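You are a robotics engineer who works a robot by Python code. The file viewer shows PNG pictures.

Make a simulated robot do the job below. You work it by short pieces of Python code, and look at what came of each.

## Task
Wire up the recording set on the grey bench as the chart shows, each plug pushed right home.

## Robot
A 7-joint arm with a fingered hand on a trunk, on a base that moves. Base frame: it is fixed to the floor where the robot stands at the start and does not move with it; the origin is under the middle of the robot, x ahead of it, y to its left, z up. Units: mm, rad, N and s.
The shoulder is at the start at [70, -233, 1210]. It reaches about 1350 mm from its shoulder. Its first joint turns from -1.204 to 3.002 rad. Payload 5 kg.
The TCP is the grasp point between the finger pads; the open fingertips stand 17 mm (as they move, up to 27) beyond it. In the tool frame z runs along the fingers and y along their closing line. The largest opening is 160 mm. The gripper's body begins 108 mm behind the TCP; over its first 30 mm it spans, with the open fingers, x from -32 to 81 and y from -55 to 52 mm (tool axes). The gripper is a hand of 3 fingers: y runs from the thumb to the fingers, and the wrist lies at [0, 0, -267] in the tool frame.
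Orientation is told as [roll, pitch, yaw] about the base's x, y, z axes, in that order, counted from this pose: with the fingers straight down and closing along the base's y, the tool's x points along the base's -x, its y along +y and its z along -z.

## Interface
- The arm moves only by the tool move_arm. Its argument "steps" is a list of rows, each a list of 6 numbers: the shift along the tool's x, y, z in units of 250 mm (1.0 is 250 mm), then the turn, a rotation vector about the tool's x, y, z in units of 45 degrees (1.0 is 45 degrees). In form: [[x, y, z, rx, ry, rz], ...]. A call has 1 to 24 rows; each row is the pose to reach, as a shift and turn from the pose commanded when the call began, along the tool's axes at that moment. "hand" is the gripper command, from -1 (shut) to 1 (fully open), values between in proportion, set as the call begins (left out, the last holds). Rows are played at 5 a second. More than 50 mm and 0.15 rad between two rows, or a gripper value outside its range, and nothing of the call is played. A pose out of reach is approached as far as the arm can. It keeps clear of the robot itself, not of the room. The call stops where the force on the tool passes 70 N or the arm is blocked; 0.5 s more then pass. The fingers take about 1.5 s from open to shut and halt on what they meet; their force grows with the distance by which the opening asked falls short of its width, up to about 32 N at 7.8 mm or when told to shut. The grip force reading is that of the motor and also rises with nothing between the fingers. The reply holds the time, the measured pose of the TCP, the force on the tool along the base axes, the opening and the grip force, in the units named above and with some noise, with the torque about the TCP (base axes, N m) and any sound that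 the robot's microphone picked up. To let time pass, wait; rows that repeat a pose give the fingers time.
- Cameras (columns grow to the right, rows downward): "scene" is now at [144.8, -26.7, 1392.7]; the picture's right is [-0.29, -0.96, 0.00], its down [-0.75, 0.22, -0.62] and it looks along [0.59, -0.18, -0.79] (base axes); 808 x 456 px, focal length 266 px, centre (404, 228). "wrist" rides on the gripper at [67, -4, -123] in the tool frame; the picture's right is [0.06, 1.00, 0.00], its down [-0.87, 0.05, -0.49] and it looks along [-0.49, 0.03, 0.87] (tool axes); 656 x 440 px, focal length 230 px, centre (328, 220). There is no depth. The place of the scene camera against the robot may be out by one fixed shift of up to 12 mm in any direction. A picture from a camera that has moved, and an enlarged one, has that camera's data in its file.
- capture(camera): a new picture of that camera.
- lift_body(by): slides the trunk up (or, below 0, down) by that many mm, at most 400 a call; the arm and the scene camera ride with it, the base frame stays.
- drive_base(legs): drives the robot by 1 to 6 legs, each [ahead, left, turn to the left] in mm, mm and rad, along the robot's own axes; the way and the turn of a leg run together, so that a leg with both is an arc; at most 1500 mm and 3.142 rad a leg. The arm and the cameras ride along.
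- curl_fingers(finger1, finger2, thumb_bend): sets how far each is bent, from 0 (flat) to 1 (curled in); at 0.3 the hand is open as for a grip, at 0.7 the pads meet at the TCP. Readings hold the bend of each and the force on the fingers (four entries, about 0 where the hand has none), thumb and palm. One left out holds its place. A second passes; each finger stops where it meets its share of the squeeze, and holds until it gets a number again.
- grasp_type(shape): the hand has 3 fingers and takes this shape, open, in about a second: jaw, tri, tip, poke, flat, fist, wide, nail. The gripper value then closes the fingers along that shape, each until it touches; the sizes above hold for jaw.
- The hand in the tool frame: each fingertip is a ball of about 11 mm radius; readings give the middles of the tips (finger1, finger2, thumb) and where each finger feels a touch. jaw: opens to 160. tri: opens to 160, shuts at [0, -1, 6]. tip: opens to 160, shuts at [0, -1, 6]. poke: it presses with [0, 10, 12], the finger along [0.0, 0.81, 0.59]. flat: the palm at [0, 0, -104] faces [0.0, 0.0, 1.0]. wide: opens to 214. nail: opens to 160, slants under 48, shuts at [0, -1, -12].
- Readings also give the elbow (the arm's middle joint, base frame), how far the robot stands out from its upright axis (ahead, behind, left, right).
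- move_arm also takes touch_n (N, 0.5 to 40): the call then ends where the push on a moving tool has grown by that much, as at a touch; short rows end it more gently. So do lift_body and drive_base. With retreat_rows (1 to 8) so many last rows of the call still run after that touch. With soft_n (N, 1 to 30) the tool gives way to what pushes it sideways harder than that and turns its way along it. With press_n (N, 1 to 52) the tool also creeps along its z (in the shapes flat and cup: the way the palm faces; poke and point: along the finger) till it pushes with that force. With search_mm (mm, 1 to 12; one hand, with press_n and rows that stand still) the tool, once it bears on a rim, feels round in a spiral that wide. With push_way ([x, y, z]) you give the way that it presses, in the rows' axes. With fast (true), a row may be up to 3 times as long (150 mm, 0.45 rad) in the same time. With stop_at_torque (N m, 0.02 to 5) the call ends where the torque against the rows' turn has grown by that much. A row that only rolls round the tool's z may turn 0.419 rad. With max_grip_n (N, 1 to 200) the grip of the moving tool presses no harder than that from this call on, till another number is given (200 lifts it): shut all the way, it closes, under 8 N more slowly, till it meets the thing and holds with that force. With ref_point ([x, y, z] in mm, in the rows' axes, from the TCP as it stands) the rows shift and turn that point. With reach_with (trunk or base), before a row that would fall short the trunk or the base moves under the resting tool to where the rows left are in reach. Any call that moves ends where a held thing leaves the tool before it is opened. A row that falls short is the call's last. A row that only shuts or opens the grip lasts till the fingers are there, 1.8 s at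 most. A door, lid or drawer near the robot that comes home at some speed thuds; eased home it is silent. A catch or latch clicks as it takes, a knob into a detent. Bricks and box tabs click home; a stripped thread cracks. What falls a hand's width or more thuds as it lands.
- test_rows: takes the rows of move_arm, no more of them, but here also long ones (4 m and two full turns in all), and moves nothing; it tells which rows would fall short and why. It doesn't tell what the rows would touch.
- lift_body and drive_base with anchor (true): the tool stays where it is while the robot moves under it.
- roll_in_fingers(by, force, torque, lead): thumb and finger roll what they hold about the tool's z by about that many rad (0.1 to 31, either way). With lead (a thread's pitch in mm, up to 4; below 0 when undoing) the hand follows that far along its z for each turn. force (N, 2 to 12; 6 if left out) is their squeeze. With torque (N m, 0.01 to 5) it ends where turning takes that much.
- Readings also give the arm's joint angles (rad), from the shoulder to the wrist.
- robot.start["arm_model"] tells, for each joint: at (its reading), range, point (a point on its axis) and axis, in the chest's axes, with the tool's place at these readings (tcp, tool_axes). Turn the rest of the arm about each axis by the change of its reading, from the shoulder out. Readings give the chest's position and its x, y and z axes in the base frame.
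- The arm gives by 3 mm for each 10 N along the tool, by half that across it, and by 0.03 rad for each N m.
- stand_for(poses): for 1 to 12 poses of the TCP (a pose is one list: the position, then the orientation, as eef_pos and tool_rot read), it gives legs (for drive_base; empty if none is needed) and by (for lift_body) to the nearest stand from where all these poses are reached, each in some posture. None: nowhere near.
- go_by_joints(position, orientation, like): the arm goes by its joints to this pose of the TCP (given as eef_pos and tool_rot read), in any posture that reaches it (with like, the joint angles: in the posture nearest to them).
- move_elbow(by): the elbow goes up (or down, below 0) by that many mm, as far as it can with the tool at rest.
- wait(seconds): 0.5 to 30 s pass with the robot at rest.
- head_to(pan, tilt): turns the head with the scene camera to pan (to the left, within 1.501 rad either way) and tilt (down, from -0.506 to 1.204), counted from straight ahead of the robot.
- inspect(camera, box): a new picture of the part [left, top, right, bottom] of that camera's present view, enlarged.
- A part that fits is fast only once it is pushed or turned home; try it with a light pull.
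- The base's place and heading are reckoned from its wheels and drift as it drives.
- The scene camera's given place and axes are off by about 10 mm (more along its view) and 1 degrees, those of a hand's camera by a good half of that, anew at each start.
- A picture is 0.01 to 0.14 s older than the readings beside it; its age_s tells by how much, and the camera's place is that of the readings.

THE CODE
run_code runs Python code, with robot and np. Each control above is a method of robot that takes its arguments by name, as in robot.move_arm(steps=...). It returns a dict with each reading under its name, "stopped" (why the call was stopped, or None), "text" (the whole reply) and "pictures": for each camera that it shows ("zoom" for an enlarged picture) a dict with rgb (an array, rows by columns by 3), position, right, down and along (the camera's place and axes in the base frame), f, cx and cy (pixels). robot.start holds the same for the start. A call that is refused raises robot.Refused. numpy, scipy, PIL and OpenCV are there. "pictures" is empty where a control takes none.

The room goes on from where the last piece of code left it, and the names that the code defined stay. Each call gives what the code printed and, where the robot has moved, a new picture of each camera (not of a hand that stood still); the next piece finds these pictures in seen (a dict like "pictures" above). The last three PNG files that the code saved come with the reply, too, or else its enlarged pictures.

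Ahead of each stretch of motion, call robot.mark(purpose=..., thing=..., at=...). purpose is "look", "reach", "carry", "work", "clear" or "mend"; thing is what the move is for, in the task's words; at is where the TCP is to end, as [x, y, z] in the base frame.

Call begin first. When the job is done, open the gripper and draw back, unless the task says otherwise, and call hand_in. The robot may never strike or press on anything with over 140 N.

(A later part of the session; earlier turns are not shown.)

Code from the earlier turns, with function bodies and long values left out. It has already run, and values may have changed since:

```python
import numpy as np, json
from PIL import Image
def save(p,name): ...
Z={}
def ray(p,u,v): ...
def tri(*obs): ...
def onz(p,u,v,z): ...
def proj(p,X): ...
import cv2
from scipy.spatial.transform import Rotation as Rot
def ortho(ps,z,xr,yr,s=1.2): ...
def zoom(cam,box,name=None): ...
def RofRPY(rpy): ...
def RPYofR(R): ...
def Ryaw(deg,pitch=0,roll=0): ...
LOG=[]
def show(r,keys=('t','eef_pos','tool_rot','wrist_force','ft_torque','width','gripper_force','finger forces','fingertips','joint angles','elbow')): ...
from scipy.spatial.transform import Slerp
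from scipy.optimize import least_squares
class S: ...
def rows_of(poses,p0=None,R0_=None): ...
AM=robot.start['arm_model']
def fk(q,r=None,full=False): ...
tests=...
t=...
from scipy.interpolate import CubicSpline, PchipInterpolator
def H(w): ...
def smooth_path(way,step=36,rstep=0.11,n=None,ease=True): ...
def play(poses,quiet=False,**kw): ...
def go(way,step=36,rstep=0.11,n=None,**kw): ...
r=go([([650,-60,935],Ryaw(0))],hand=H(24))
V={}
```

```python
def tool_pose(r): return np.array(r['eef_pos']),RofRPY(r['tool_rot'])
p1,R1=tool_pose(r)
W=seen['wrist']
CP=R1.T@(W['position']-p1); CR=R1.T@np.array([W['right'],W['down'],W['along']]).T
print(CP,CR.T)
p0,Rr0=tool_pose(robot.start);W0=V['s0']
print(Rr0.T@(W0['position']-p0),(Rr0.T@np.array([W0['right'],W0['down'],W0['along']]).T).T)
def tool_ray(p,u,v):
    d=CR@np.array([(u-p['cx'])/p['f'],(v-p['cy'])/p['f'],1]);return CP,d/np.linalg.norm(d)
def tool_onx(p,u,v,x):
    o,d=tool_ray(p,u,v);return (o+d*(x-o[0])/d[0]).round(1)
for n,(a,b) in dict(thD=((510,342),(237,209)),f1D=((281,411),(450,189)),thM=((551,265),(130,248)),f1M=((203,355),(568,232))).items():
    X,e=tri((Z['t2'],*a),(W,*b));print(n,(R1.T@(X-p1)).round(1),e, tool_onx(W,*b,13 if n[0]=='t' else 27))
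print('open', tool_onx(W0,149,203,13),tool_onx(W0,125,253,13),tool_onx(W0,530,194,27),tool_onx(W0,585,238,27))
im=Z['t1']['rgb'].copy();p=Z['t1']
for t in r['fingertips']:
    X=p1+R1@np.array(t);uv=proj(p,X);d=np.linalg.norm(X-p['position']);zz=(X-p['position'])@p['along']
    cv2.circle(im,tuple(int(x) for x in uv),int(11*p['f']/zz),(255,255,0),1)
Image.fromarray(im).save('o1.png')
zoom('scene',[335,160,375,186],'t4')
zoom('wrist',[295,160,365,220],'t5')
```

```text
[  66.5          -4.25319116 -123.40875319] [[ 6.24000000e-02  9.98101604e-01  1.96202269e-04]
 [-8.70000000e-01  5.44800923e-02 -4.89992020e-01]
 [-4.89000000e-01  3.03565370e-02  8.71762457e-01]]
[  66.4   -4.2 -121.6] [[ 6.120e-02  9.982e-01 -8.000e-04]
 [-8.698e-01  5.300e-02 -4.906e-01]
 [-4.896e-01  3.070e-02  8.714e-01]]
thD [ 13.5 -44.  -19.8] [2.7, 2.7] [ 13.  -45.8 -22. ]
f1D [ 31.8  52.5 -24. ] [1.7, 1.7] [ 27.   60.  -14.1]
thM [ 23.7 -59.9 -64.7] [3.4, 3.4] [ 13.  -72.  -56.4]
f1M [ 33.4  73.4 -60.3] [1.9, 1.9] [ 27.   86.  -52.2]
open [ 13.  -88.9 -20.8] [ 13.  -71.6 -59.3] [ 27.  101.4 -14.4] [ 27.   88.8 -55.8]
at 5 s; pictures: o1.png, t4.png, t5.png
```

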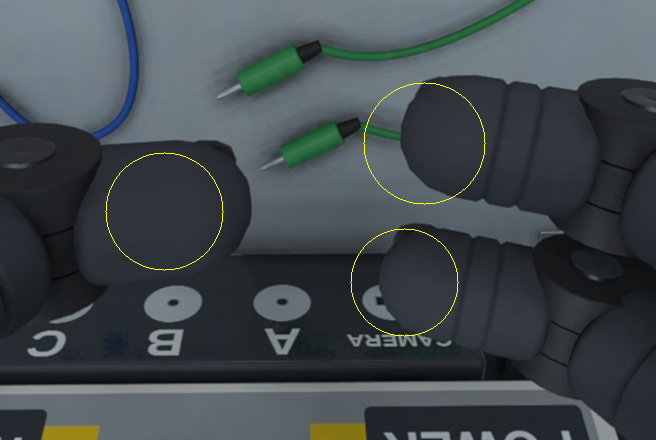

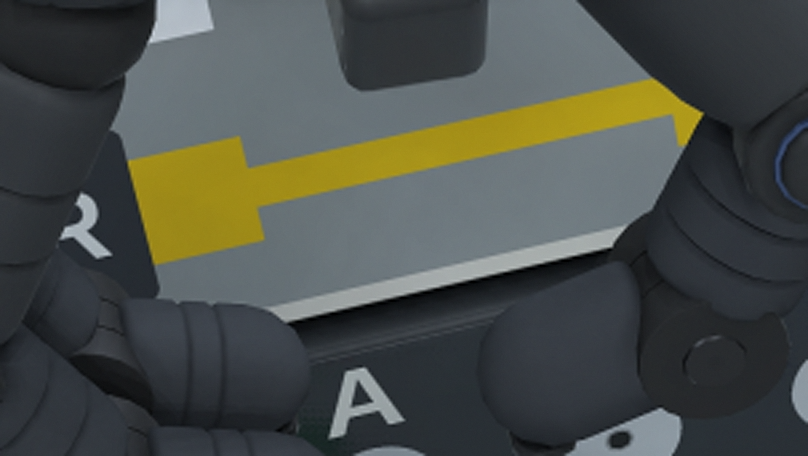

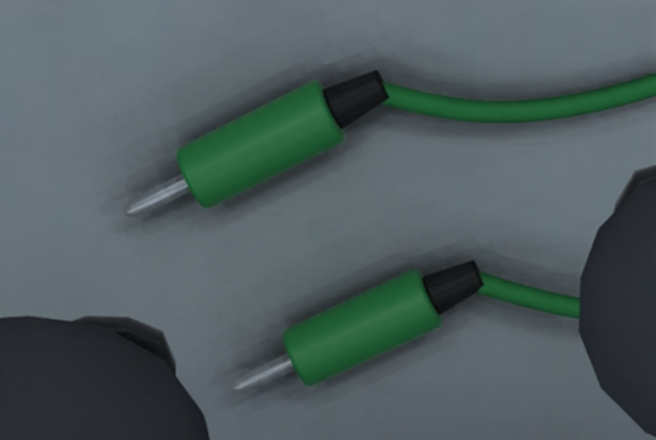

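```python
# keep more enlarged pictures from this spot for the survey
for n,b in dict(v1a=[0,130,110,250],v1b=[270,20,380,120],v1c=[150,0,260,110],v1d=[240,230,380,300],v1e=[190,285,460,420],v1f=[0,225,110,300]).items():
    Z[n]=zoom('wrist',b)
Z['sill']=zoom('scene',[215,40,330,110]);Z['sill2']=zoom('scene',[440,0,640,90]);Z['sR']=zoom('scene',[405,140,495,190])
READ={'s0':robot.start,'v1':r}
robot.mark(purpose='reach',thing='white lead plug',at=[725,-405,790])
r=robot.grasp_type(shape='jaw');LOG.append(r)
r=go([([690,-385,870],Ryaw(4))],hand=H(26))
```

```text
stopped: None
t=8.3; eef_pos=[689.1, -386.9, 869.1]; tool_rot=[0.003, 0.004, 0.07]; wrist_force=[0.4, 0.3, 0.2]; ft_torque=[-0.01, 0.0, 0.0]; width=24.4; gripper_force=0.1; finger forces=[0.0, 0.1, 0.0, 0.0, 0.0, 0.0]; fingertips=[[14.9, 17.8, 4.9], [-14.8, 17.2, 5.1], [0.2, -20.3, 2.9]]; joint angles=[2.122, 0.915, -2.297, 1.976, -1.194, 0.194, 0.908]; elbow=[395.5, -660.0, 1379.0]
cmd [ 690. -385.  870.] [0. 0. 4.] meas-cmd [-0.9 -1.9 -0.9] [0.16 0.24 0.01]
EXTRA ["joints allow a turn about the tool's z of: [2.094, -3.84]"]
at 8 s; pictures: scene, wrist, 049_zoom.png, 050_zoom.png, 051_zoom.png
```

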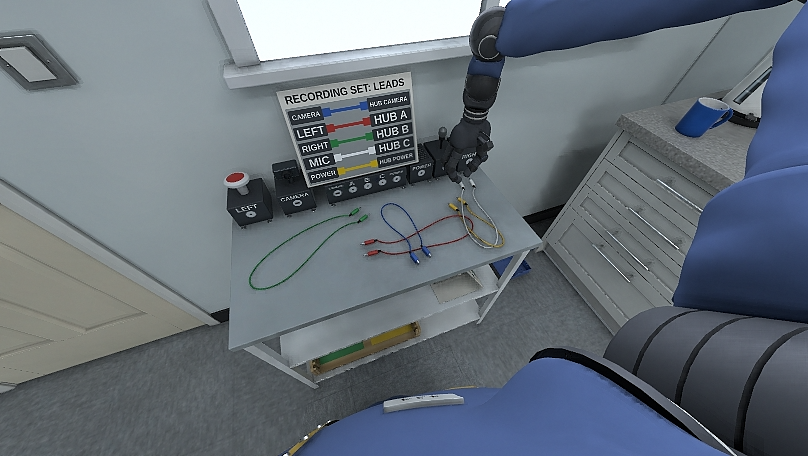

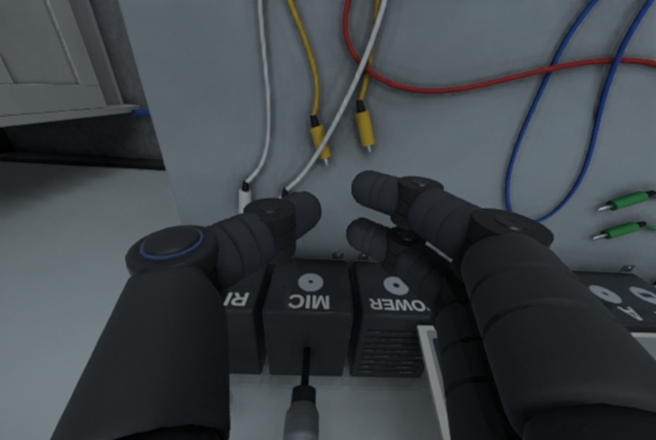

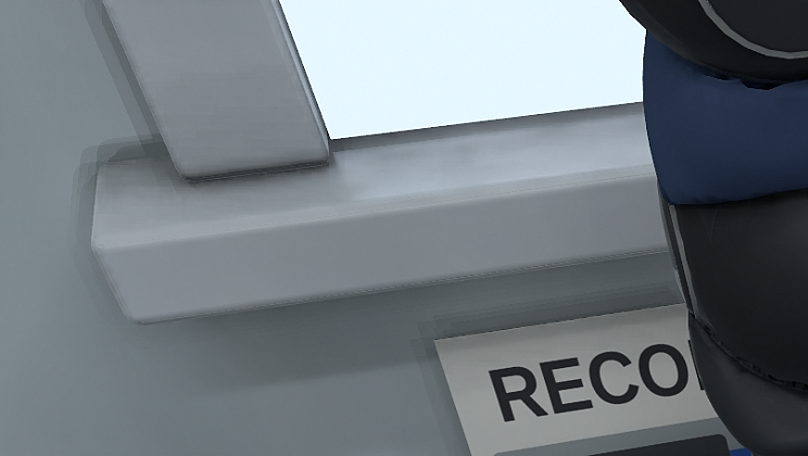

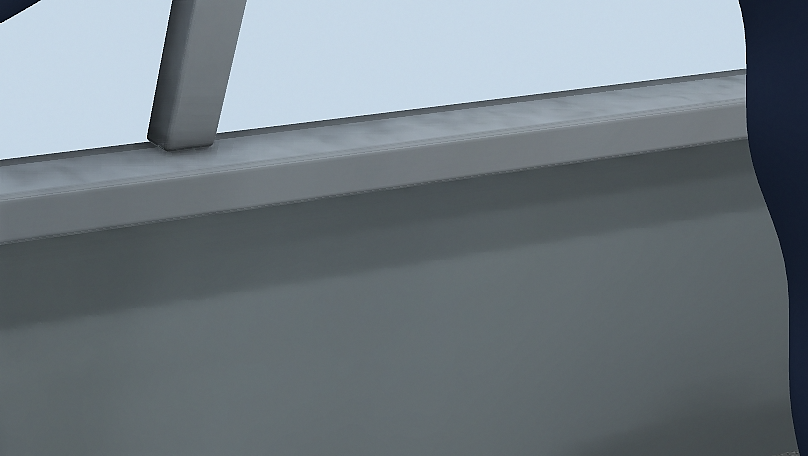

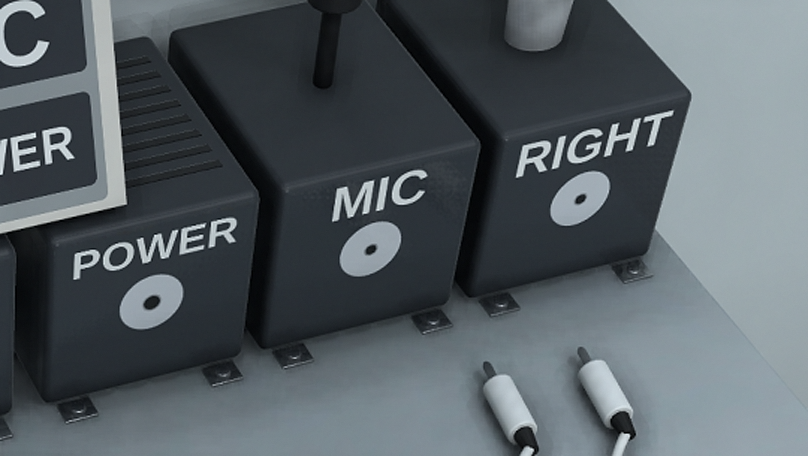

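```python
V['v2']=seen['wrist'];READ['v2']=r
zoom('wrist',[225,150,425,320],'v2a')
zoom('wrist',[540,170,656,320],'v2b')
zoom('wrist',[285,90,400,175],'v2c')
```

```text
at 8 s; pictures: v2a.png, v2b.png, v2c.png
```

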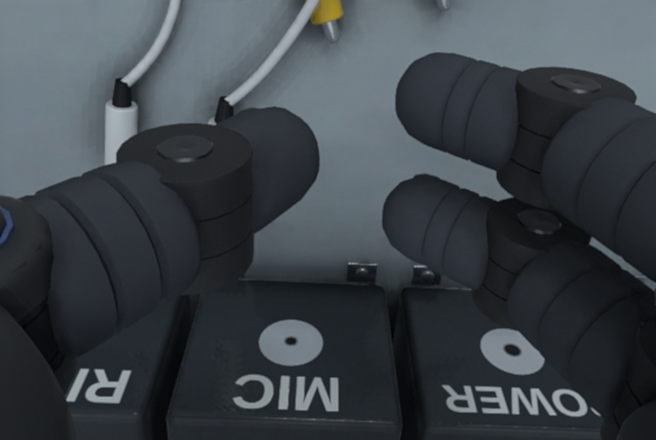

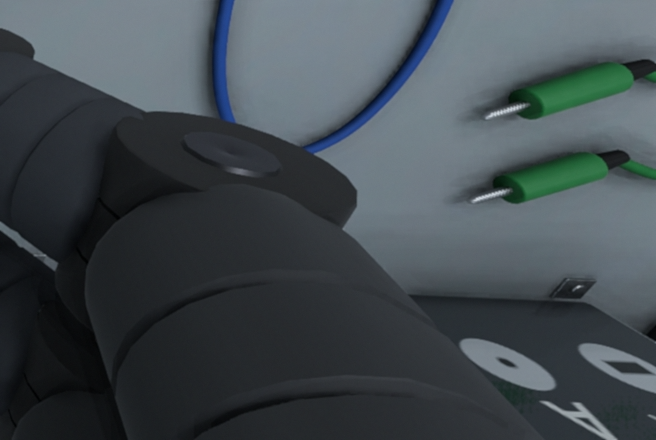

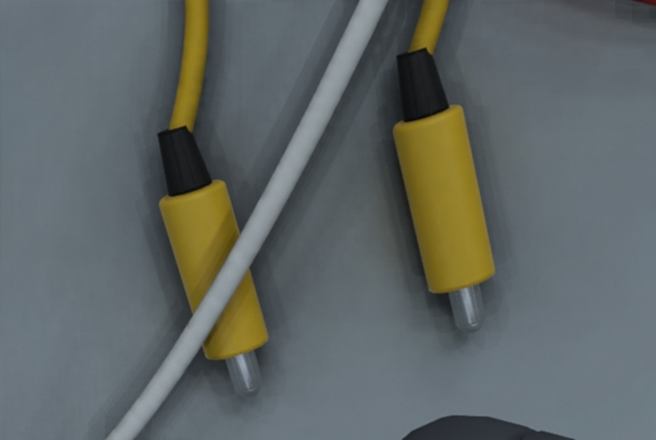

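```python
for n in ['v1a','v1d','v1f']: save(Z[n],n+'.png')
```

```text
at 8 s; pictures: v1a.png, v1d.png, v1f.png
```

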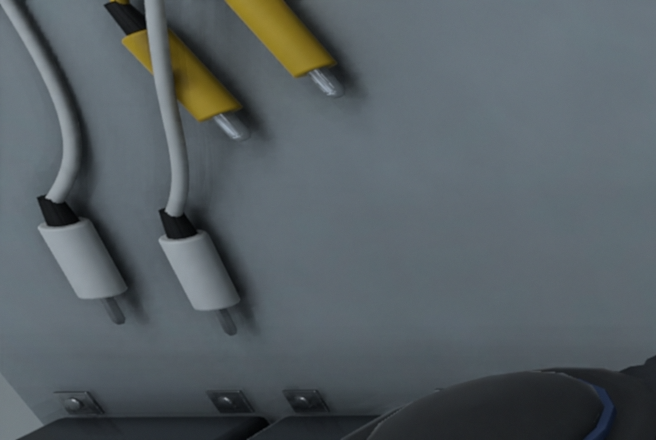

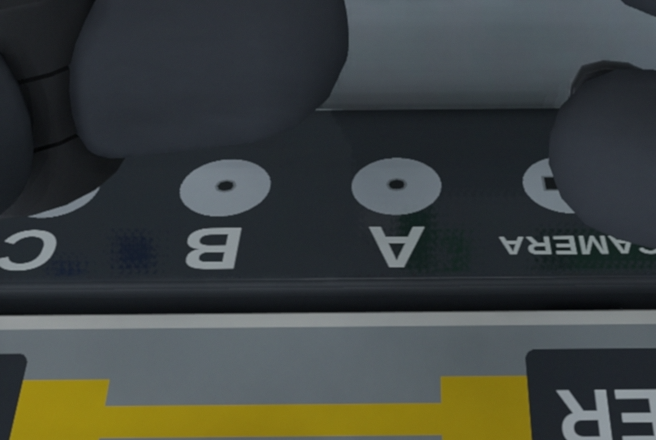

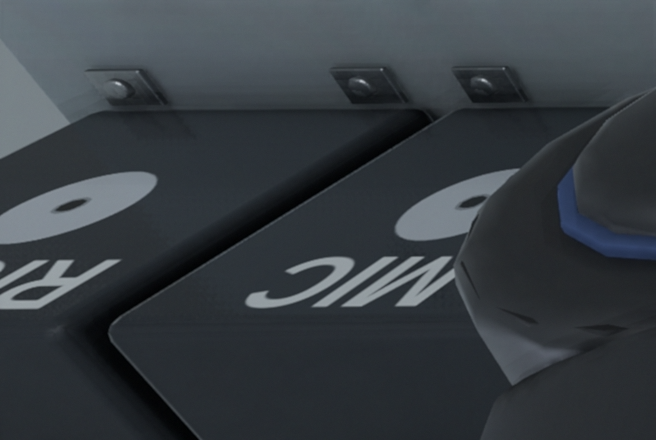

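```python
def darkc(p,u,v,rad):
    g=p['rgb'].astype(float).mean(2);y,x=np.mgrid[:g.shape[0],:g.shape[1]]
    for it in range(3):
        m=(x-u)**2+(y-v)**2<rad**2
        hi=np.percentile(g[m],80);lo=g[m].min()
        w=np.clip((hi-g)/(hi-lo)-0.3,0,1)*m
        u,v=(w*x).sum()/w.sum(),(w*y).sum()/w.sum()
    return round(u+.5,2),round(v+.5,2)
OBS={
'LEFT':[('left',251,324,8),('w2',416,156,7)],
'CAM':[('b2',400.5,257.5,0),('w2',153.5,158,0)],
'hubCAM':[('b3',291,257,0),('v2b',632,367.5,0)],
'hubA':[('b3',536,197,22),('w3',418,197,7),('v1d',397,184,15),('v2b',508,364,12)],
'hubB':[('b3',775,141,22),('w3',320,198,7),('v1d',226,186,15)],
'hubC':[('mid',448,215,8),('w3',222,199,7)],
'hubP':[('mid',519,198,9),('w3',124,200,8)],
'POWER':[('sR',152,302,14),('v2a',512,350,13)],
'MIC':[('sR',371,250,12),('v2a',291,341,12),('v1f',473,201,0)],
'RIGHT':[('sR',580,199,12),('v1f',71,205,17)],
'fL1':[('left',213,390,0),('w2',497,109,0)],
'fL2':[('left',345,357,0),('w2',360,110,0)],
'fC1':[('left',444,333,0),('w2',253,111,0)],
'fH1':[('mid',199,328,0),('v2b',577,290,0)],
'fH2':[('mid',555,240,0),('w3',158,153,0)],
'fP1':[('sR',78,408,0),('w3',92,153,0)],
'fP2':[('sR',223,371,0),('v2a',426,275,0)],
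'fM1':[('sR',293,354,0),('v2a',362,273,0)],
'fM2':[('sR',432,319,0),('v1f',481,85,0)],
'fR1':[('sR',500,303,0),('v1f',360,86,0)],
'fR2':[('sR',633,268,0),('v1f',118,89,0)],
'g1t':[('leads',162,98,0),('t5',235,388,0),('v2b',471,202,0),('w1',290,392,0)],
'g2t':[('leads',211,135,0),('t5',127,213,0),('v2b',485,118,0),('w1',240,346,0)],
'y1t':[('v1a',336,94,0),('v2c',470,330,0),('leads',656,76,0)],
'y2t':[('v1a',242,138,0),('v2c',249,393,0),('leads',706,43,0)],
'w1t':[('v1a',231,333,0),('sR',486,362,0)],
'w2t':[('v1a',120,323,0),('sR',581,348,0)],
'w1b':[('v1a',173,212,0),('v2a',225,101,0)],
'w2b':[('v1a',52,200,0),('v2a',123,82,0)],
'r1t':[('leads',156,309,0),('w1',247,180,0),('t3',642,70,0)],
'r2t':[('leads',174,372,0),('w1',216,105,0)],
}
OB={k:[(n,)+(darkc(Z[n],u,v,rad) if rad else (u,v)) for n,u,v,rad in L] for k,L in OBS.items()}
def is_scene(p): return p['position'][0]<300
def corr(p,c):
    Rm=np.array([p['right'],p['down'],p['along']]).T
    U,_,Vt=np.linalg.svd(Rm);Rm=U@Vt
    R2=Rm@Rot.from_rotvec(c[:3]).as_matrix()
    q=dict(p);q['position']=np.array(p['position'])+Rm@c[3:6];q['right'],q['down'],q['along']=R2.T
    if len(c)>6: q['f']=p['f']*(1+c[6])
    return q
# finger ball outlines
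def ballfit(p,pts):
    D=np.array([[(u-p['cx'])/p['f'],(v-p['cy'])/p['f'],1] for u,v in pts]);D/=np.linalg.norm(D,axis=1)[:,None]
    a=np.linalg.lstsq(D,np.ones(len(D)),rcond=None)[0];n=np.linalg.norm(a)
    a/=n;return a,np.arccos(1/n)
def edgepts(p,c,angs,r0,r1):
    g=cv2.GaussianBlur(p['rgb'].astype(np.float32).mean(2),(0,0),1.0);out=[]
    for a in np.radians(angs):
        rr=np.arange(r0,r1,.25);u=(c[0]+rr*np.cos(a)).astype(np.float32);v=(c[1]+rr*np.sin(a)).astype(np.float32)
        s=cv2.remap(g,u[None],v[None],cv2.INTER_LINEAR)[0];d=s[4:]-s[:-4];i=np.argmax(d)+2;out.append((u[i]+.5,v[i]+.5))
    return out
for nm,pn,c,angs,r0,r1,tip in [('f1','v2a',(442,98),range(120,270,10),30,62,READ['v2']['fingertips'][0]),('f2','v2a',(425,215),range(120,270,10),28,55,READ['v2']['fingertips'][1]),('th','v2a',(268,158),range(-90,55,10),35,66,READ['v2']['fingertips'][2]),
    ('f1','t1',(460,135),range(120,260,10),40,78,READ['v1']['fingertips'][0]),('th','t1',(190,205),range(-20,45,6),45,78,READ['v1']['fingertips'][2])]:
    a,ang=ballfit(Z[pn],edgepts(Z[pn],c,angs,r0,r1));d=CR@a;t=np.array(tip)-CP;L=np.linalg.norm(t)
    print(nm,pn,'radius',(L*np.sin(ang)).round(1),'seen-nominal (cam axes)',(CR.T@(d*L-t)).round(1),'tool',(d*L-t).round(1))
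names=list(OB)
X0=np.array([tri(*[(Z[n],u,v) for n,u,v in OB[k]])[0] for k in names])
def res(x,ret=False):
    cw,cs=x[:7],x[7:14];X=x[14:].reshape(-1,3);out=[];C={}
    for k,Xk in zip(names,X):
        for n,u,v in OB[k]:
            p=Z[n]
            if n not in C: C[n]=corr(p,cs if is_scene(p) else cw)
            q=C[n];e=(proj(q,Xk)-[u,v])/q['f']*np.linalg.norm(Xk-q['position'])*(((Xk-q['position'])@q['along'])/np.linalg.norm(Xk-q['position']))**1.5
            out+=list(e/0.5)
            if ret: print(k,n,e.round(2),end=' | ')
    out+=list(cw[:3]/0.01)+list(cw[3:6]/5)+[cw[6]/0.002]+list(cs[:3]/0.02)+list(cs[3:6]/12)+[cs[6]/0.002]
    return np.array(out)
sol=least_squares(res,np.r_[np.zeros(14),X0.ravel()],x_scale='jac')
res(sol.x,True);print()
print('wrist',np.degrees(sol.x[:3]).round(2),sol.x[3:7].round(3),'scene',np.degrees(sol.x[7:10]).round(2),sol.x[10:14].round(3))
PT=dict(zip(names,sol.x[14:].reshape(-1,3)))
for k in names: print(k,PT[k].round(1))
```

```text
f1 v2a radius 10.9 seen-nominal (cam axes) [ 5.7 -1.8 -1.1] tool [ 2.5  5.6 -0.1]
f2 v2a radius 10.8 seen-nominal (cam axes) [ 6.2  0.4 -0.8] tool [ 0.4  6.2 -0.9]
th v2a radius 12.3 seen-nominal (cam axes) [ 4.  -0.4  0.5] tool [0.3 4.  0.6]
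f1 t1 radius 11.3 seen-nominal (cam axes) [ 6.8 -1.5 -1.6] tool [ 2.6  6.7 -0.7]
th t1 radius 13.1 seen-nominal (cam axes) [ 2.9 -1.1  0.5] tool [0.9 2.8 1. ]
LEFT left [ 0.08 -0.29] | LEFT w2 [ 0.15 -0.24] | CAM b2 [ 0.01 -0.05] | CAM w2 [ 0.02 -0.05] | hubCAM b3 [-0.01 -0.02] | hubCAM v2b [ 0.   -0.03] | hubA b3 [ 0.26 -0.18] | hubA w3 [0.37 0.18] | hubA v1d [-0.24 -0.27] | hubA v2b [0.27 0.04] | hubB b3 [-0.01 -0.23] | hubB w3 [0.02 0.11] | hubB v1d [ 0.02 -0.31] | hubC mid [ 0.   -0.02] | hubC w3 [ 0.01 -0.02] | hubP mid [-0.    0.03] | hubP w3 [-0.01  0.04] | POWER sR [0.02 0.05] | POWER v2a [0.   0.05] | MIC sR [-0.   -0.05] | MIC v2a [-0.03  0.22] | MIC v1f [ 0.04 -0.32] | RIGHT sR [-0.01 -0.3 ] | RIGHT v1f [ 0.06 -0.36] | fL1 left [-0.02  0.06] | fL1 w2 [-0.03  0.05] | fL2 left [-0.08  0.3 ] | fL2 w2 [-0.16  0.25] | fC1 left [-0.04  0.15] | fC1 w2 [-0.08  0.14] | fH1 mid [0. 0.] | fH1 v2b [0. 0.] | fH2 mid [-0.03  0.35] | fH2 w3 [-0.13  0.4 ] | fP1 sR [-0.03  0.4 ] | fP1 w3 [-0.15  0.47] | fP2 sR [0.25 0.5 ] | fP2 v2a [0.09 0.55] | fM1 sR [0.11 0.21] | fM1 v2a [0.04 0.23] | fM2 sR [ 0.02 -0.19] | fM2 v1f [ 0.07 -0.21] | fR1 sR [ 0.02 -0.35] | fR1 v1f [ 0.12 -0.38] | fR2 sR [ 0.   -0.12] | fR2 v1f [ 0.03 -0.13] | g1t leads [-0.18 -0.19] | g1t t5 [-0.09 -0.28] | g1t v2b [-0.02 -0.27] | g1t w1 [-0.02  0.31] | g2t leads [-0.3  -0.49] | g2t t5 [-0.05 -0.28] | g2t v2b [-0.18 -0.02] | g2t w1 [ 0.02 -0.32] | y1t v1a [-0.04  0.42] | y1t v2c [ 0.09 -0.19] | y1t leads [0.08 0.14] | y2t v1a [-0.23  0.01] | y2t v2c [-0.21  0.02] | y2t leads [-0.39  0.18] | w1t v1a [-0.02  0.06] | w1t sR [-0.01  0.05] | w2t v1a [ 0.04 -0.11] | w2t sR [ 0.01 -0.1 ] | w1b v1a [ 0.   -0.25] | w1b v2a [-0.02  0.2 ] | w2b v1a [ 0.   -0.54] | w2b v2a [-0.03  0.43] | r1t leads [0.27 0.09] | r1t w1 [-0.08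 -0.22] | r1t t3 [0.32 0.36] | r2t leads [-0.01  0.04] | r2t w1 [-0.03  0.04] | 
wrist [-0.64  0.09  0.55] [-6.522  0.198  3.325  0.   ] scene [ 0.16  0.65 -0.  ] [ 2.0620e+00 -2.6790e+00 -1.8898e+01 -1.0000e-03]
LEFT [769.  246.9 808.2]
CAM [777.3 112.1 807.7]
hubCAM [785.2 -13.  806.7]
hubA [788.6 -63.4 806.4]
hubB [ 791.1 -113.2  806.9]
hubC [ 793.9 -163.3  806.8]
hubP [ 796.9 -213.5  806.6]
POWER [ 802.7 -303.9  806.1]
MIC [ 807.9 -396.9  806.3]
RIGHT [ 813.7 -490.4  806.2]
fL1 [760.5 284.1 769.2]
fL2 [765.5 208.8 768.4]
fC1 [769.3 150.  767.8]
fH1 [779.3   9.6 766.3]
fH2 [ 793.7 -237.4  765.4]
fP1 [ 795.5 -273.   765.7]
fP2 [ 799.3 -335.6  765.6]
fM1 [ 801.  -366.1  765.9]
fM2 [ 803.7 -427.6  767.5]
fR1 [ 805.6 -458.8  767. ]
fR2 [ 810.2 -521.4  766.6]
g1t [739.2 -76.1 769.9]
g2t [704.4 -96.8 769.6]
y1t [ 674.6 -354.7  769.8]
y2t [ 691.1 -393.2  769.9]
w1t [ 770.4 -436.   770.2]
w2t [ 768.2 -476.8  769.4]
w1b [ 720.3 -432.4  768.7]
w2b [ 717.1 -471.4  769.3]
r1t [595.1 -44.1 769.9]
r2t [555.6 -44.9 769.3]
at 8 s; pictures: none, as the robot has not moved
```

```python
for k in ['s0','v1','v2']:
    p,Rr=tool_pose(READ[k]);Wk=V[k]
    print(k,(Rr.T@(Wk['position']-p)).round(2),np.degrees(Rot.from_matrix(CR.T@Rr.T@np.array([Wk['right'],Wk['down'],Wk['along']]).T).as_rotvec()).round(3))
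FB=[]
for nm,pn,c,angs,r0,r1,tip in [('f1','v2a',(442,98),range(120,270,10),30,62,READ['v2']['fingertips'][0]),('f2','v2a',(425,215),range(120,270,10),28,55,READ['v2']['fingertips'][1]),('th','v2a',(268,158),range(-90,55,10),35,66,READ['v2']['fingertips'][2])]:
    a,ang=ballfit(Z[pn],edgepts(Z[pn],c,angs,r0,r1));FB.append((a,np.array(tip)))
START={'w1','w2','w3'}
def res2(x,ret=False):
    cw,cs,d0=x[:7],x[7:14],x[14:17];X=x[17:].reshape(-1,3);out=[];C={}
    for k,Xk in zip(names,X):
        for n,u,v in OB[k]:
            p=Z[n]
            if n not in C:
                C[n]=corr(p,cs if is_scene(p) else cw)
                if n in START: C[n]['position']=C[n]['position']+d0
            q=C[n];rr=Xk-q['position'];L=np.linalg.norm(rr)
            e=(proj(q,Xk)-[u,v])/q['f']*L*((rr@q['along'])/L)**1.5
            out+=list(e/(0.3 if k[0] not in 'fgywr' else 0.6))
    Rc=CR@Rot.from_rotvec(cw[:3]).as_matrix();pc=CP+CR@cw[3:6]
    for a,tip in FB:
        t=Rc.T@(tip-pc);e=(t/np.linalg.norm(t)-a)*np.linalg.norm(t);out+=list(e/0.8)
        if ret: print('finger',e.round(2))
    out+=list(cw[:3]/0.01)+list(cw[3:6]/5)+[cw[6]/0.001]+list(cs[:3]/0.02)+list(cs[3:6]/12)+[cs[6]/0.001]+list(d0/1.5)
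    return np.array(out)
sol=least_squares(res2,np.r_[sol.x[:14],np.zeros(3),sol.x[14:]],x_scale='jac');res2(sol.x,True)
print('cost',sol.cost,'wrist',np.degrees(sol.x[:3]).round(2),sol.x[3:7].round(3),'scene',np.degrees(sol.x[7:10]).round(2),sol.x[10:14].round(3),sol.x[14:17].round(2))
PT=dict(zip(names,sol.x[17:].reshape(-1,3)));CW=sol.x[:7].copy();CS=sol.x[7:14].copy()
for k in names: print(k,PT[k].round(1),end='; ')
def cc(p): return corr(p,CS if is_scene(p) else CW)
SK=['LEFT','CAM','hubCAM','hubA','hubB','hubC','hubP','POWER','MIC','RIGHT']
A=np.array([PT[k] for k in SK]);m=np.polyfit(A[:,1],A[:,0],1);print('\nrow',np.degrees(np.arctan(-m[0])),(A[:,0]-np.polyval(m,A[:,1])).round(2))
YAW=np.degrees(np.arctan(-m[0]));NIN=np.array([np.cos(np.radians(YAW)),np.sin(np.radians(YAW)),0]);LAT=np.array([-NIN[1],NIN[0],0]);FACE=(A@NIN).mean()
def onface(p,u,v,off=0):
    o,d=ray(p,u,v);return o+d*((FACE+off-o@NIN)/(d@NIN))
w=onz(cc(V['s0']),360,172,0);print('wall foot',w,w@NIN-FACE)
for off in (60,80,100): print(off,'sill',onface(cc(Z['sill']),93,248,off).round(),onface(cc(Z['sill']),135,322,off).round())
for off in (120,140): print(off,'sill back',onface(cc(Z['sill']),98,165,off).round())
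kn=tri((cc(Z['left']),171,138),(cc(Z['w2']),391,372));print('knob',kn,kn[0]@NIN-FACE)
cl=tri((cc(Z['left']),499,97),(cc(Z['w2']),160,413));print('cam head',cl)
print('cam lens',tri((cc(Z['left']),436,128),(cc(Z['w2']),95,305)))
```

```text
s0 [  66.4   -4.2 -121.6] [-0.04   0.017  0.086]
v1 [  66.5    -4.25 -123.41] [-0.  0. -0.]
v2 [  66.52   -4.93 -120.75] [-0.22   0.117  0.134]
finger [0.18 0.49 0.03]
finger [-0.28 -0.48  0.07]
finger [-0.01 -0.03 -0.  ]
cost 12.221885257121182 wrist [-0.15  0.21  0.53] [-5.436 -0.125  7.449  0.   ] scene [-0.2   0.58 -0.07] [  1.752  -4.373 -16.587  -0.   ] [0.69 0.33 1.41]
LEFT [768.7 249.  803.3]; CAM [777.1 114.1 802.5]; hubCAM [784.7 -11.2 801.8]; hubA [788.2 -61.5 801.3]; hubB [ 791.  -111.5  801.4]; hubC [ 794.  -161.6  801.2]; hubP [ 797.  -211.8  801. ]; POWER [ 802.6 -302.   800.6]; MIC [ 808.2 -395.2  800.4]; RIGHT [ 814.  -488.6  800.1]; fL1 [759.7 286.3 764.4]; fL2 [764.9 210.9 763.5]; fC1 [768.7 152.  762.8]; fH1 [778.5  11.4 761.5]; fH2 [ 793.5 -235.6  759.9]; fP1 [ 795.3 -271.2  760.1]; fP2 [ 799.2 -333.8  760. ]; fM1 [ 801.  -364.3  760.1]; fM2 [ 803.4 -425.6  761.7]; fR1 [ 805.4 -456.8  761.2]; fR2 [ 810.1 -519.4  760.6]; g1t [738.5 -74.2 765.1]; g2t [703.7 -94.9 765.1]; y1t [ 674.2 -353.   765. ]; y2t [ 690.9 -391.6  764.8]; w1t [ 770.1 -434.   764.7]; w2t [ 768.  -474.8  763.8]; w1b [ 720.3 -431.   763.2]; w2b [ 717.2 -470.1  763.7]; r1t [594.4 -42.6 766.1]; r2t [554.9 -43.5 765.8]; 
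row 3.50426247165188 [-0.15  0.03 -0.12  0.33  0.05 -0.01 -0.03  0.06 -0.14 -0.03]
wall foot [913. 524.   0.] 160.69297440627565
60 sill [ 834.  161. 1152.] [ 834.  160. 1127.]
80 sill [ 854.  167. 1144.] [ 854.  165. 1119.]
100 sill [ 874.  172. 1137.] [ 874.  170. 1111.]
120 sill back [ 894.  163. 1155.]
140 sill back [ 914.  169. 1149.]
knob (array([820.6, 252. , 902.3]), [0.9, 0.9]) 51.8403387587108
cam head (array([936.2,  94.1, 813.9]), [7.4, 7.4])
cam lens (array([807.5, 116.7, 884.2]), [3.5, 3.5])
at 8 s; pictures: none, as the robot has not moved
```

```python
def cam_tool(p):
    """tool pose as the hand camera's data give it"""
    Rc=np.array([p['right'],p['down'],p['along']]).T;U,_,Vt=np.linalg.svd(Rc@CR.T);Rt=U@Vt
    return np.array(p['position'])-Rt@CP,Rt
def sync(r=None):
    """offset between the commanded pose and the camera's frame"""
    p=robot.capture(camera='wrist')['pictures']['wrist'] if r is None or 'wrist' not in r['pictures'] else r['pictures']['wrist']
    S.w=p;S.cp,S.cR=cam_tool(p);S.dp=S.p-S.cp;S.dR=S.R@S.cR.T
    return S.cp.round(1),np.degrees(RPYofR(S.cR)).round(2)
def T(p,R): return (np.array(p,float)+S.dp,S.dR@R)
print(sync(),S.dp)
def hdg(a,b): return np.degrees(np.arctan2(a[1]-b[1],a[0]-b[0]))
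tip,bt=PT['w1t'],PT['w1b'];u=(tip-bt)*[1,1,0];u/=np.linalg.norm(u)
G=tip-37.6*u;print(G,hdg(tip,bt))
robot.mark(purpose='reach',thing='white lead plug',at=[float(G[0]),float(G[1]),778])
r=go([T([G[0]-8,G[1]+6,835],Ryaw(5.5)),T([G[0],G[1],798],Ryaw(5.5))],step=28,hand=H(32))
print(sync(r))
zoom('wrist',[255,150,425,280],'g1')
zoom('scene',[440,150,490,200],'g1s')
```

```text
(array([ 689.6, -387.2,  866.7]), array([0.35, 0.02, 3.95])) [0.44624692 2.21970016 3.30332374]
[ 732.60047602 -431.70891761  764.66958412] -3.506910466814637
stopped: None
t=9.9; eef_pos=[730.4, -429.3, 802.5]; tool_rot=[-0.003, 0.005, 0.097]; wrist_force=[0.7, -0.2, -0.2]; ft_torque=[-0.02, 0.03, 0.02]; width=32.6; gripper_force=0.1; finger forces=[0.0, 0.0, 0.1, 0.0, 0.0, 0.0]; fingertips=[[14.8, 27.0, 5.8], [-14.9, 27.2, 5.9], [0.1, -28.2, 5.3]]; joint angles=[1.939, 0.937, -2.213, 1.815, -1.196, 0.12, 0.737]; elbow=[410.8, -667.3, 1316.1]
cmd [ 733.  -429.5  801.3] [-0.35 -0.01  5.55] meas-cmd [-2.6  0.2  1.2] [0.15 0.31 0.01]
EXTRA ["joints allow a turn about the tool's z of: [2.269, -3.665]"]
(array([ 731.3, -429.7,  800.6]), array([-0.24, -0.01,  5.57]))
at 10 s; pictures: scene, wrist, g1.png, g1s.png
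```

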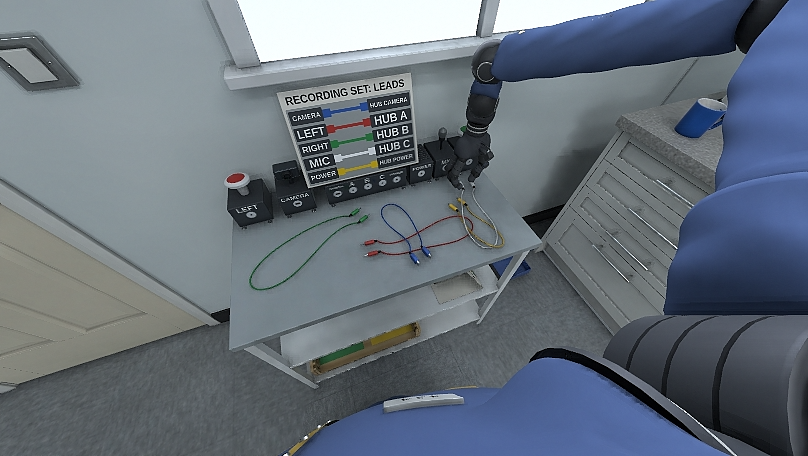

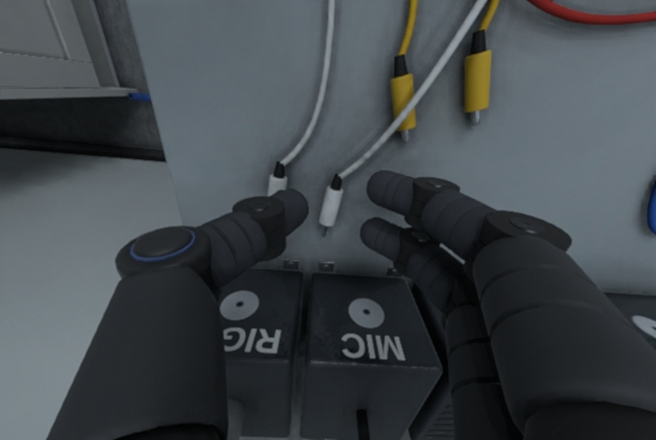

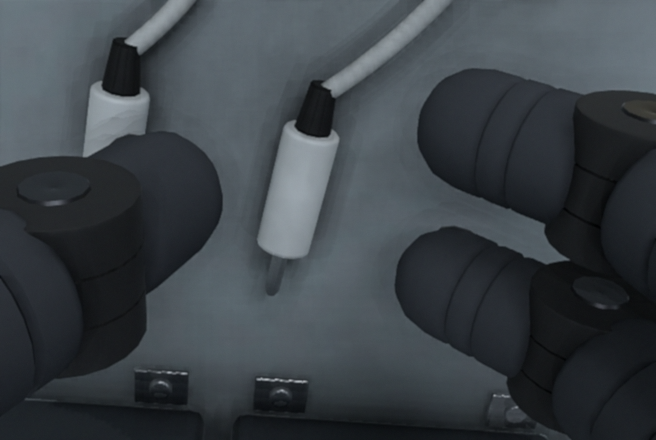

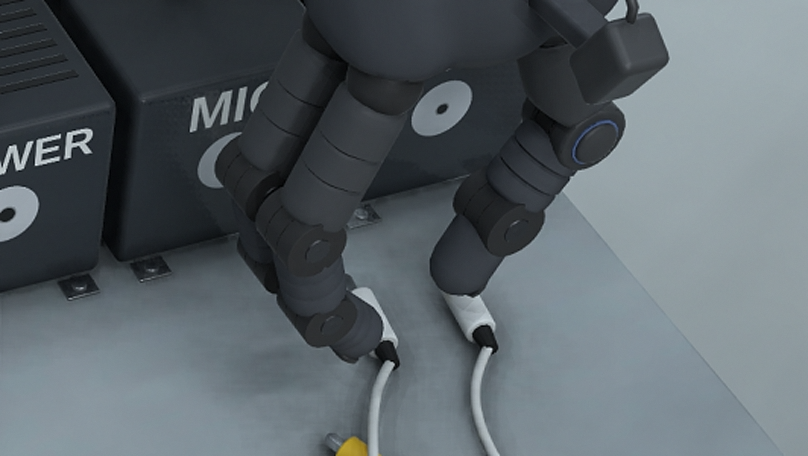

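```python
READ['v3']=r;V['v3']=S.w
zoom('wrist',[205,275,405,345],'v3a');zoom('wrist',[375,20,515,150],'v3b')
def predict(n,ks):
    for k in ks: print(k,n,proj(cc(Z[n]),PT[k]).round(1))
predict('v3a',['MIC','RIGHT']);predict('g1',['w1t','w1b','w2b','fM2','fR1','fM1']);predict('v3b',['y1t','y2t'])
```

```text
MIC v3a [523.2 221.3]
RIGHT v3a [109.2 195.5]
w1t g1 [265.1 290.2]
w1b g1 [313.8  87. ]
w2b g1 [122.3  44.1]
fM2 g1 [279.6 394.2]
fR1 g1 [158.9 384.6]
fM1 g1 [509.4 410. ]
y1t v3b [423.3 351.7]
y2t v3b [190.4 411.7]
at 10 s; pictures: v3a.png, v3b.png
```

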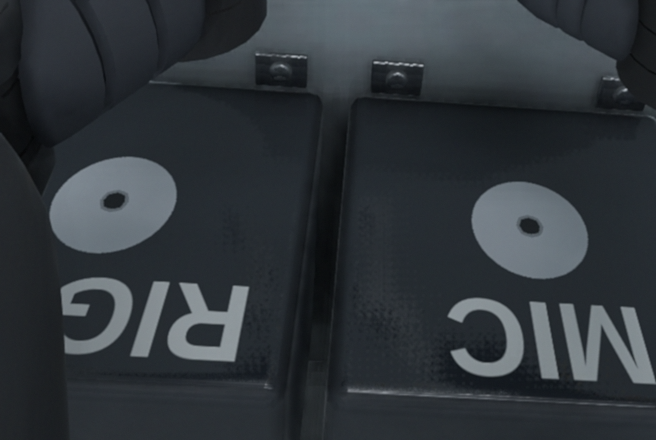

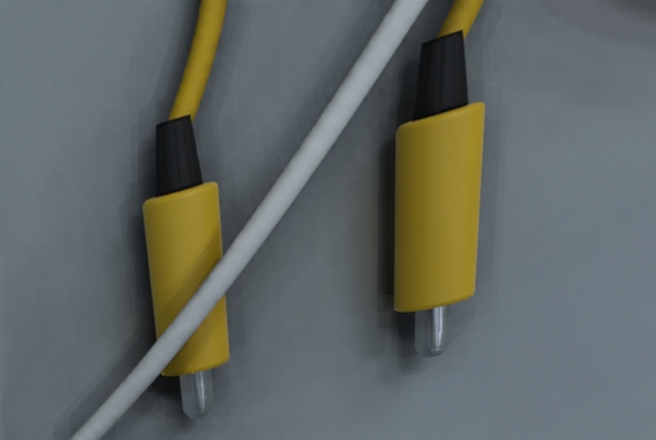

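```python
for k in ['v1','v2','v3']:
    rr=READ[k];p,Rr=tool_pose(rr)
    for Wk in (rr['pictures'].get('wrist'),V[k]):
        if Wk: print(k,Wk['position'],(Rr.T@(Wk['position']-p)).round(2),np.degrees(RPYofR(cam_tool(Wk)[1])).round(2),np.degrees(rr['tool_rot']).round(2),Wk['age_s'])
print(Z['g1']['position'],Z['v3a']['position'],seen['wrist']['position'])
for k,L in dict(MIC=[('v3a',)+darkc(Z['v3a'],530,226,17)],RIGHT=[('v3a',)+darkc(Z['v3a'],114,200,17)],w1t=[('g1',271.5,294)],w1b=[('g1',321,87)],w2b=[('g1',126,45)],fM2=[('g1',281,396)],fR1=[('g1',162,387)],fM1=[('g1',514,412)],y1t=[('v3b',429,356)],y2t=[('v3b',197,418)]).items(): OB[k]+=L
VIEWOF=lambda n:'s0' if n in START else 'v1' if n.startswith('v1') or n in('t1','t3','t5') else 'v2' if n.startswith('v2') else 'v3'
for nm,pn,c,angs,r0,r1,tip in [('f1','g1',(475,125),range(120,270,10),40,72,READ['v3']['fingertips'][0]),('f2','g1',(448,278),range(120,270,10),36,66,READ['v3']['fingertips'][1]),('th','g1',(160,195),range(-60,55,10),45,78,READ['v3']['fingertips'][2])]:
    a,ang=ballfit(Z[pn],edgepts(Z[pn],c,angs,r0,r1));FB.append((a,np.array(tip)));print(nm,np.sin(ang)*np.linalg.norm(tip-(CP+CR@CW[3:6])))
VS=['s0','v1','v2','v3']
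def BA(use_eef,sig=0.7):
    def f(x,ret=False):
        cw,cs=x[:7],x[7:14];D=x[14:14+6*len(VS)].reshape(-1,6);X=x[14+6*len(VS):].reshape(-1,3);out=[];C={}
        Rc=CR@Rot.from_rotvec(cw[:3]).as_matrix();pc=CP+CR@cw[3:6]
        for k,Xk in zip(names,X):
            for n,u,v in OB[k]:
                p=Z[n]
                if n not in C:
                    if is_scene(p): C[n]=corr(p,cs)
                    else:
                        vn=VIEWOF(n);d=D[VS.index(vn)]
                        tp,tR=tool_pose(READ[vn]) if use_eef else cam_tool(p)
                        tR=Rot.from_rotvec(d[3:]).as_matrix()@tR;q=dict(p);q['position']=tp+d[:3]+tR@pc;q['right'],q['down'],q['along']=(tR@Rc).T;C[n]=q
                q=C[n];rr=Xk-q['position'];L=np.linalg.norm(rr)
                e=(proj(q,Xk)-[u,v])/q['f']*L*((rr@q['along'])/L)**1.5
                out+=list(e/(0.2 if k[0] not in 'fgywr' else 0.5))
        for a,tip in FB:
            t=Rc.T@(tip-pc);e=(t/np.linalg.norm(t)-a)*np.linalg.norm(t);out+=list(e/0.6)
            if ret: print('finger',e.round(2),end=' ')
        out+=list(cw[:3]/0.01)+list(cw[3:6]/5)+[cw[6]/0.001]+list(cs[:3]/0.02)+list(cs[3:6]/12)+[cs[6]/0.001]+list((D/[sig,sig,sig,.002,.002,.002]).ravel())
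        return np.array(out)
    s=least_squares(f,np.r_[CW,CS,np.zeros(6*len(VS)),np.array([PT[k] for k in names]).ravel()],x_scale='jac');f(s.x,True)
    print('\ncost',s.cost,'wrist',np.degrees(s.x[:3]).round(2),s.x[3:6].round(2),'scene',np.degrees(s.x[7:10]).round(2),s.x[10:13].round(1))
    print((s.x[14:14+6*len(VS)].reshape(-1,6)*[1,1,1,57.3,57.3,57.3]).round(2))
    P=dict(zip(names,s.x[14+6*len(VS):].reshape(-1,3)));print({k:P[k].round(1).tolist() for k in ['LEFT','hubA','MIC','RIGHT','w1t','w1b','fM2']})
    return s,P
sA,PA=BA(False);sB,PB=BA(True)
```

```text
v1 [ 583.5  -65.3 1058.5] [  66.5    -4.25 -123.41] [ 0.11 -0.   -0.  ] [0.11 0.   0.  ] 0.035
v2 [ 623.6 -396.8  990.1] [  66.52   -4.93 -120.75] [0.35 0.02 3.95] [0.17 0.23 4.01] 0.042
v3 [ 665.5 -439.9  924. ] [  66.23   -4.63 -121.16] [-0.24 -0.01  5.57] [-0.17  0.29  5.56] 0.034
[ 665.5 -439.9  924. ] [ 665.5 -439.9  924. ] [ 665.5 -439.9  924. ]
f1 10.428505542818554
f2 10.203726003671882
th 11.76038526850991
finger [-0.02  0.39  0.06] finger [-0.5  -0.65  0.11] finger [-0.15 -0.2  -0.03] finger [0.11 0.75 0.07] finger [ 0.65 -0.12 -0.13] finger [-0.16 -0.16 -0.03] 
cost 19.800739074975567 wrist [-0.27  0.14  0.45] [-5.09 -0.24  7.18] scene [-0.17  0.55 -0.16] [  2.1  -4.8 -15.9]
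[[-0.03 -0.11  0.05 -0.05  0.01  0.01]
 [ 0.04  0.03 -0.25 -0.    0.03 -0.05]
 [ 0.05  0.54  0.31  0.04 -0.06  0.05]
 [-0.04 -0.46 -0.16  0.03  0.   -0.01]]
{'LEFT': [767.9, 248.5, 804.0], 'hubA': [787.7, -61.5, 802.4], 'MIC': [807.7, -394.3, 802.1], 'RIGHT': [813.4, -487.2, 802.1], 'w1t': [769.8, -432.9, 766.6], 'w1b': [720.0, -430.0, 764.9], 'fM2': [803.5, -425.4, 762.8]}
finger [-0.05  0.38  0.06] finger [-0.48 -0.66  0.11] finger [-0.15 -0.17 -0.02] finger [0.09 0.73 0.07] finger [ 0.67 -0.14 -0.13] finger [-0.15 -0.12 -0.03] 
cost 22.09341905767003 wrist [-0.24  0.11  0.52] [-5.   -0.17  7.15] scene [-0.18  0.62 -0.17] [  1.4  -5.4 -16.3]
[[ 0.05 -0.13 -0.26  0.01  0.03  0.  ]
 [-0.17  0.05  0.46 -0.08  0.02 -0.02]
 [-0.03  0.74 -0.05  0.1  -0.05 -0.01]
 [ 0.17 -0.66 -0.2  -0.   -0.01  0.03]]
{'LEFT': [767.9, 248.1, 804.3], 'hubA': [787.1, -61.8, 803.5], 'MIC': [806.9, -394.1, 803.6], 'RIGHT': [812.5, -486.9, 803.7], 'w1t': [768.8, -432.7, 768.3], 'w1b': [719.1, -429.8, 766.5], 'fM2': [802.6, -425.2, 764.4]}
at 10 s; pictures: none, as the robot has not moved
```

```python
CW=sA.x[:7].copy();CS=sA.x[7:14].copy();PT=PA
A=np.array([PT[k] for k in SK]);m=np.polyfit(A[:,1],A[:,0],1)
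YAW=np.degrees(np.arctan(-m[0]));NIN=np.array([np.cos(np.radians(YAW)),np.sin(np.radians(YAW)),0]);LAT=np.array([-NIN[1],NIN[0],0]);FACE=(A@NIN).mean()
ZP=766.0
tip=onz(cc(Z['g1']),271.5,294,ZP);bt=onz(cc(Z['g1']),321,87,ZP);print(tip,bt,np.linalg.norm(tip-bt),hdg(tip,bt))
u=(tip-bt)/np.linalg.norm(tip-bt);mid=(tip+bt)/2;G=mid-(37.6-24.5)*u+[0,1.0,0];print(G)
yw=hdg(tip,bt)+9
robot.mark(purpose='reach',thing='white lead plug',at=[float(G[0]),float(G[1]),778])
sync()
poses=[T([G[0],G[1],z],Ryaw(yw)) for z in (795,790,786,783,780,778,776,774,772,770)]
r=play(poses,hand=H(28),touch_n=3)
print(sync(r))
zoom('wrist',[255,150,425,280],'g1');zoom('scene',[445,165,485,200],'g1s')
```

```text
[ 770.4 -432.3  766. ] [ 719.3 -429.6  766. ] 51.171281008002936 -3.0245573847723044
[ 731.76824815 -429.25879198  766.        ]
stopped: stopped in row 9: the force on the tool changed by as much as was asked; the commanded pose now lies on the row's line, as far along as the tool got
t=12.2; eef_pos=[733.6, -429.2, 779.3]; tool_rot=[-0.002, 0.004, 0.104]; wrist_force=[-0.6, 0.4, 0.4]; ft_torque=[-0.03, -0.01, 0.06]; width=28.6; gripper_force=0.2; finger forces=[0.1, 0.0, 0.0, 0.0, 0.1, 0.0]; fingertips=[[15.4, 23.2, 6.1], [-15.3, 24.0, 5.7], [-0.4, -26.2, 5.6]]; joint angles=[1.902, 0.932, -2.211, 1.801, -1.171, 0.101, 0.723]; elbow=[417.1, -668.1, 1308.7]
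cmd [ 733.6 -429.2  779.3] [-0.11  0.23  5.96] meas-cmd [0. 0. 0.] [0. 0. 0.]
EXTRA ["joints allow a turn about the tool's z of: [2.269, -3.665]", "stopped in row 9: the force on the tool changed by as much as was asked; the commanded pose now lies on the row's line, as far along as the tool got"]
(array([ 733.3, -428.7,  779.1]), array([-0.06, -0.01,  6.01]))
at 12 s; pictures: scene, wrist, g1.png, g1s.png
```

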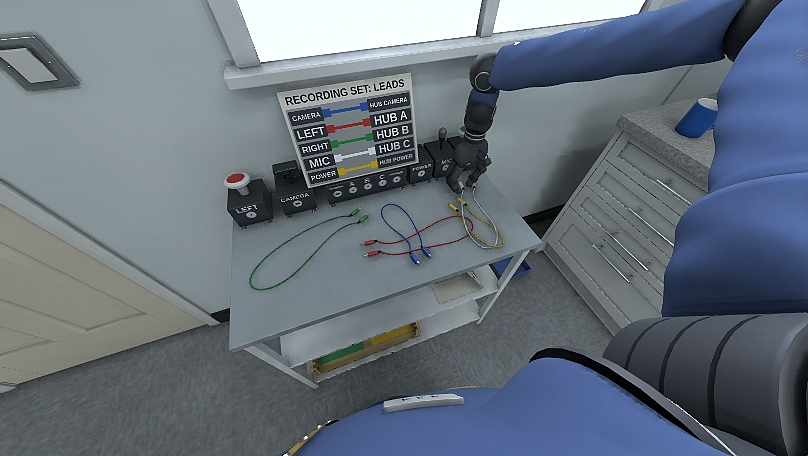

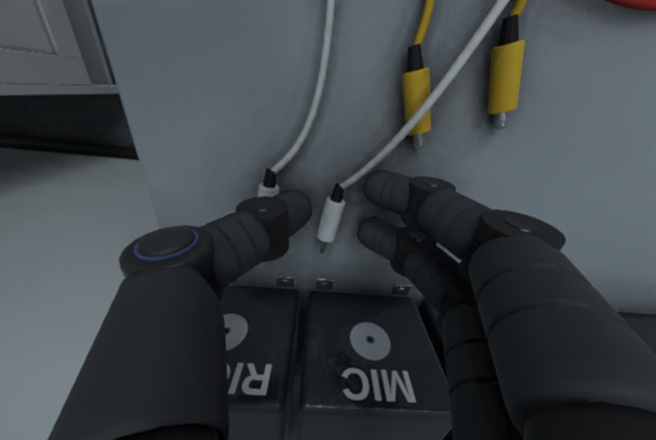

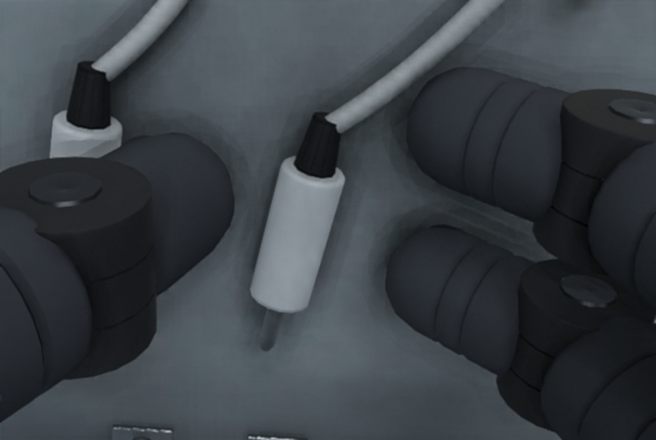

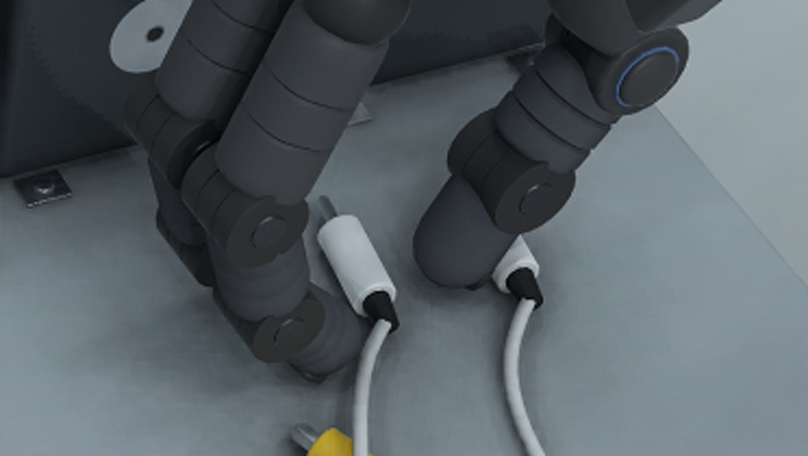

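```python
def tcam(p):
    """the picture's camera in the tool frame"""
    q=dict(p);Rc=CR@Rot.from_rotvec(CW[:3]).as_matrix();q['position']=CP+CR@CW[3:6];q['right'],q['down'],q['along']=Rc.T;return q
q=tcam(Z['g1']);zt=S.cp[2]-ZP
for n,uv in dict(tip=(265,351),front=(279,297),rear=(314,172),boot=(324,121)).items(): print(n,onz(q,*uv,zt))
print('dia',np.linalg.norm(onz(q,262,235,zt)-onz(q,327,250,zt)))
print(tri((cc(Z['g1']),265,351),(cc(Z['g1s']),323,197)))
```

```text
tip [-38.6  -7.3  13.1]
front [-24.9  -5.1  13.1]
rear [ 3.  -0.1 13.1]
boot [13.   1.  13.1]
dia 13.061393493804557
(array([ 769.7, -432.4,  768. ]), [1.0, 1.0])
at 12 s; pictures: none, as the robot has not moved
```

```python
robot.mark(purpose='reach',thing='white lead plug',at=[float(x) for x in S.p])
P0=S.p.copy()
r=play([(P0+[0,-0.5,-1.0],S.R)]*4,hand=-1,max_grip_n=16)
print(sync(r))
zoom('wrist',[255,150,425,280],'g1');zoom('scene',[445,165,485,200],'g1s')
```

```text
stopped: None
t=13.5; eef_pos=[733.6, -429.6, 779.7]; tool_rot=[-0.002, 0.004, 0.104]; wrist_force=[0.0, 0.0, 3.6]; ft_torque=[0.0, 0.01, 0.01]; width=3.5; gripper_force=0.1; finger forces=[2.1, 0.9, 0.1, 0.0, 1.6, 0.1]; fingertips=[[14.6, 11.3, 7.1], [-15.7, 11.9, 6.9], [0.2, -17.7, 4.8]]; joint angles=[1.901, 0.932, -2.211, 1.799, -1.171, 0.103, 0.721]; elbow=[417.1, -668.1, 1308.7]
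cmd [ 733.6 -429.7  778.3] [-0.11  0.23  5.96] meas-cmd [0.  0.1 1.4] [0. 0. 0.]
EXTRA ['mean force: [-0.51, 0.93, 2.36]', 'touch: [[13.2, 8.7, 19.3], [-15.9, 2.7, 11.2], [0.4, -8.6, 11.1]]', "joints allow a turn about the tool's z of: [2.269, -3.665]"]
(array([ 733.3, -429.1,  779.5]), array([0., 0., 6.]))
at 14 s; pictures: scene, wrist, g1.png, g1s.png
```

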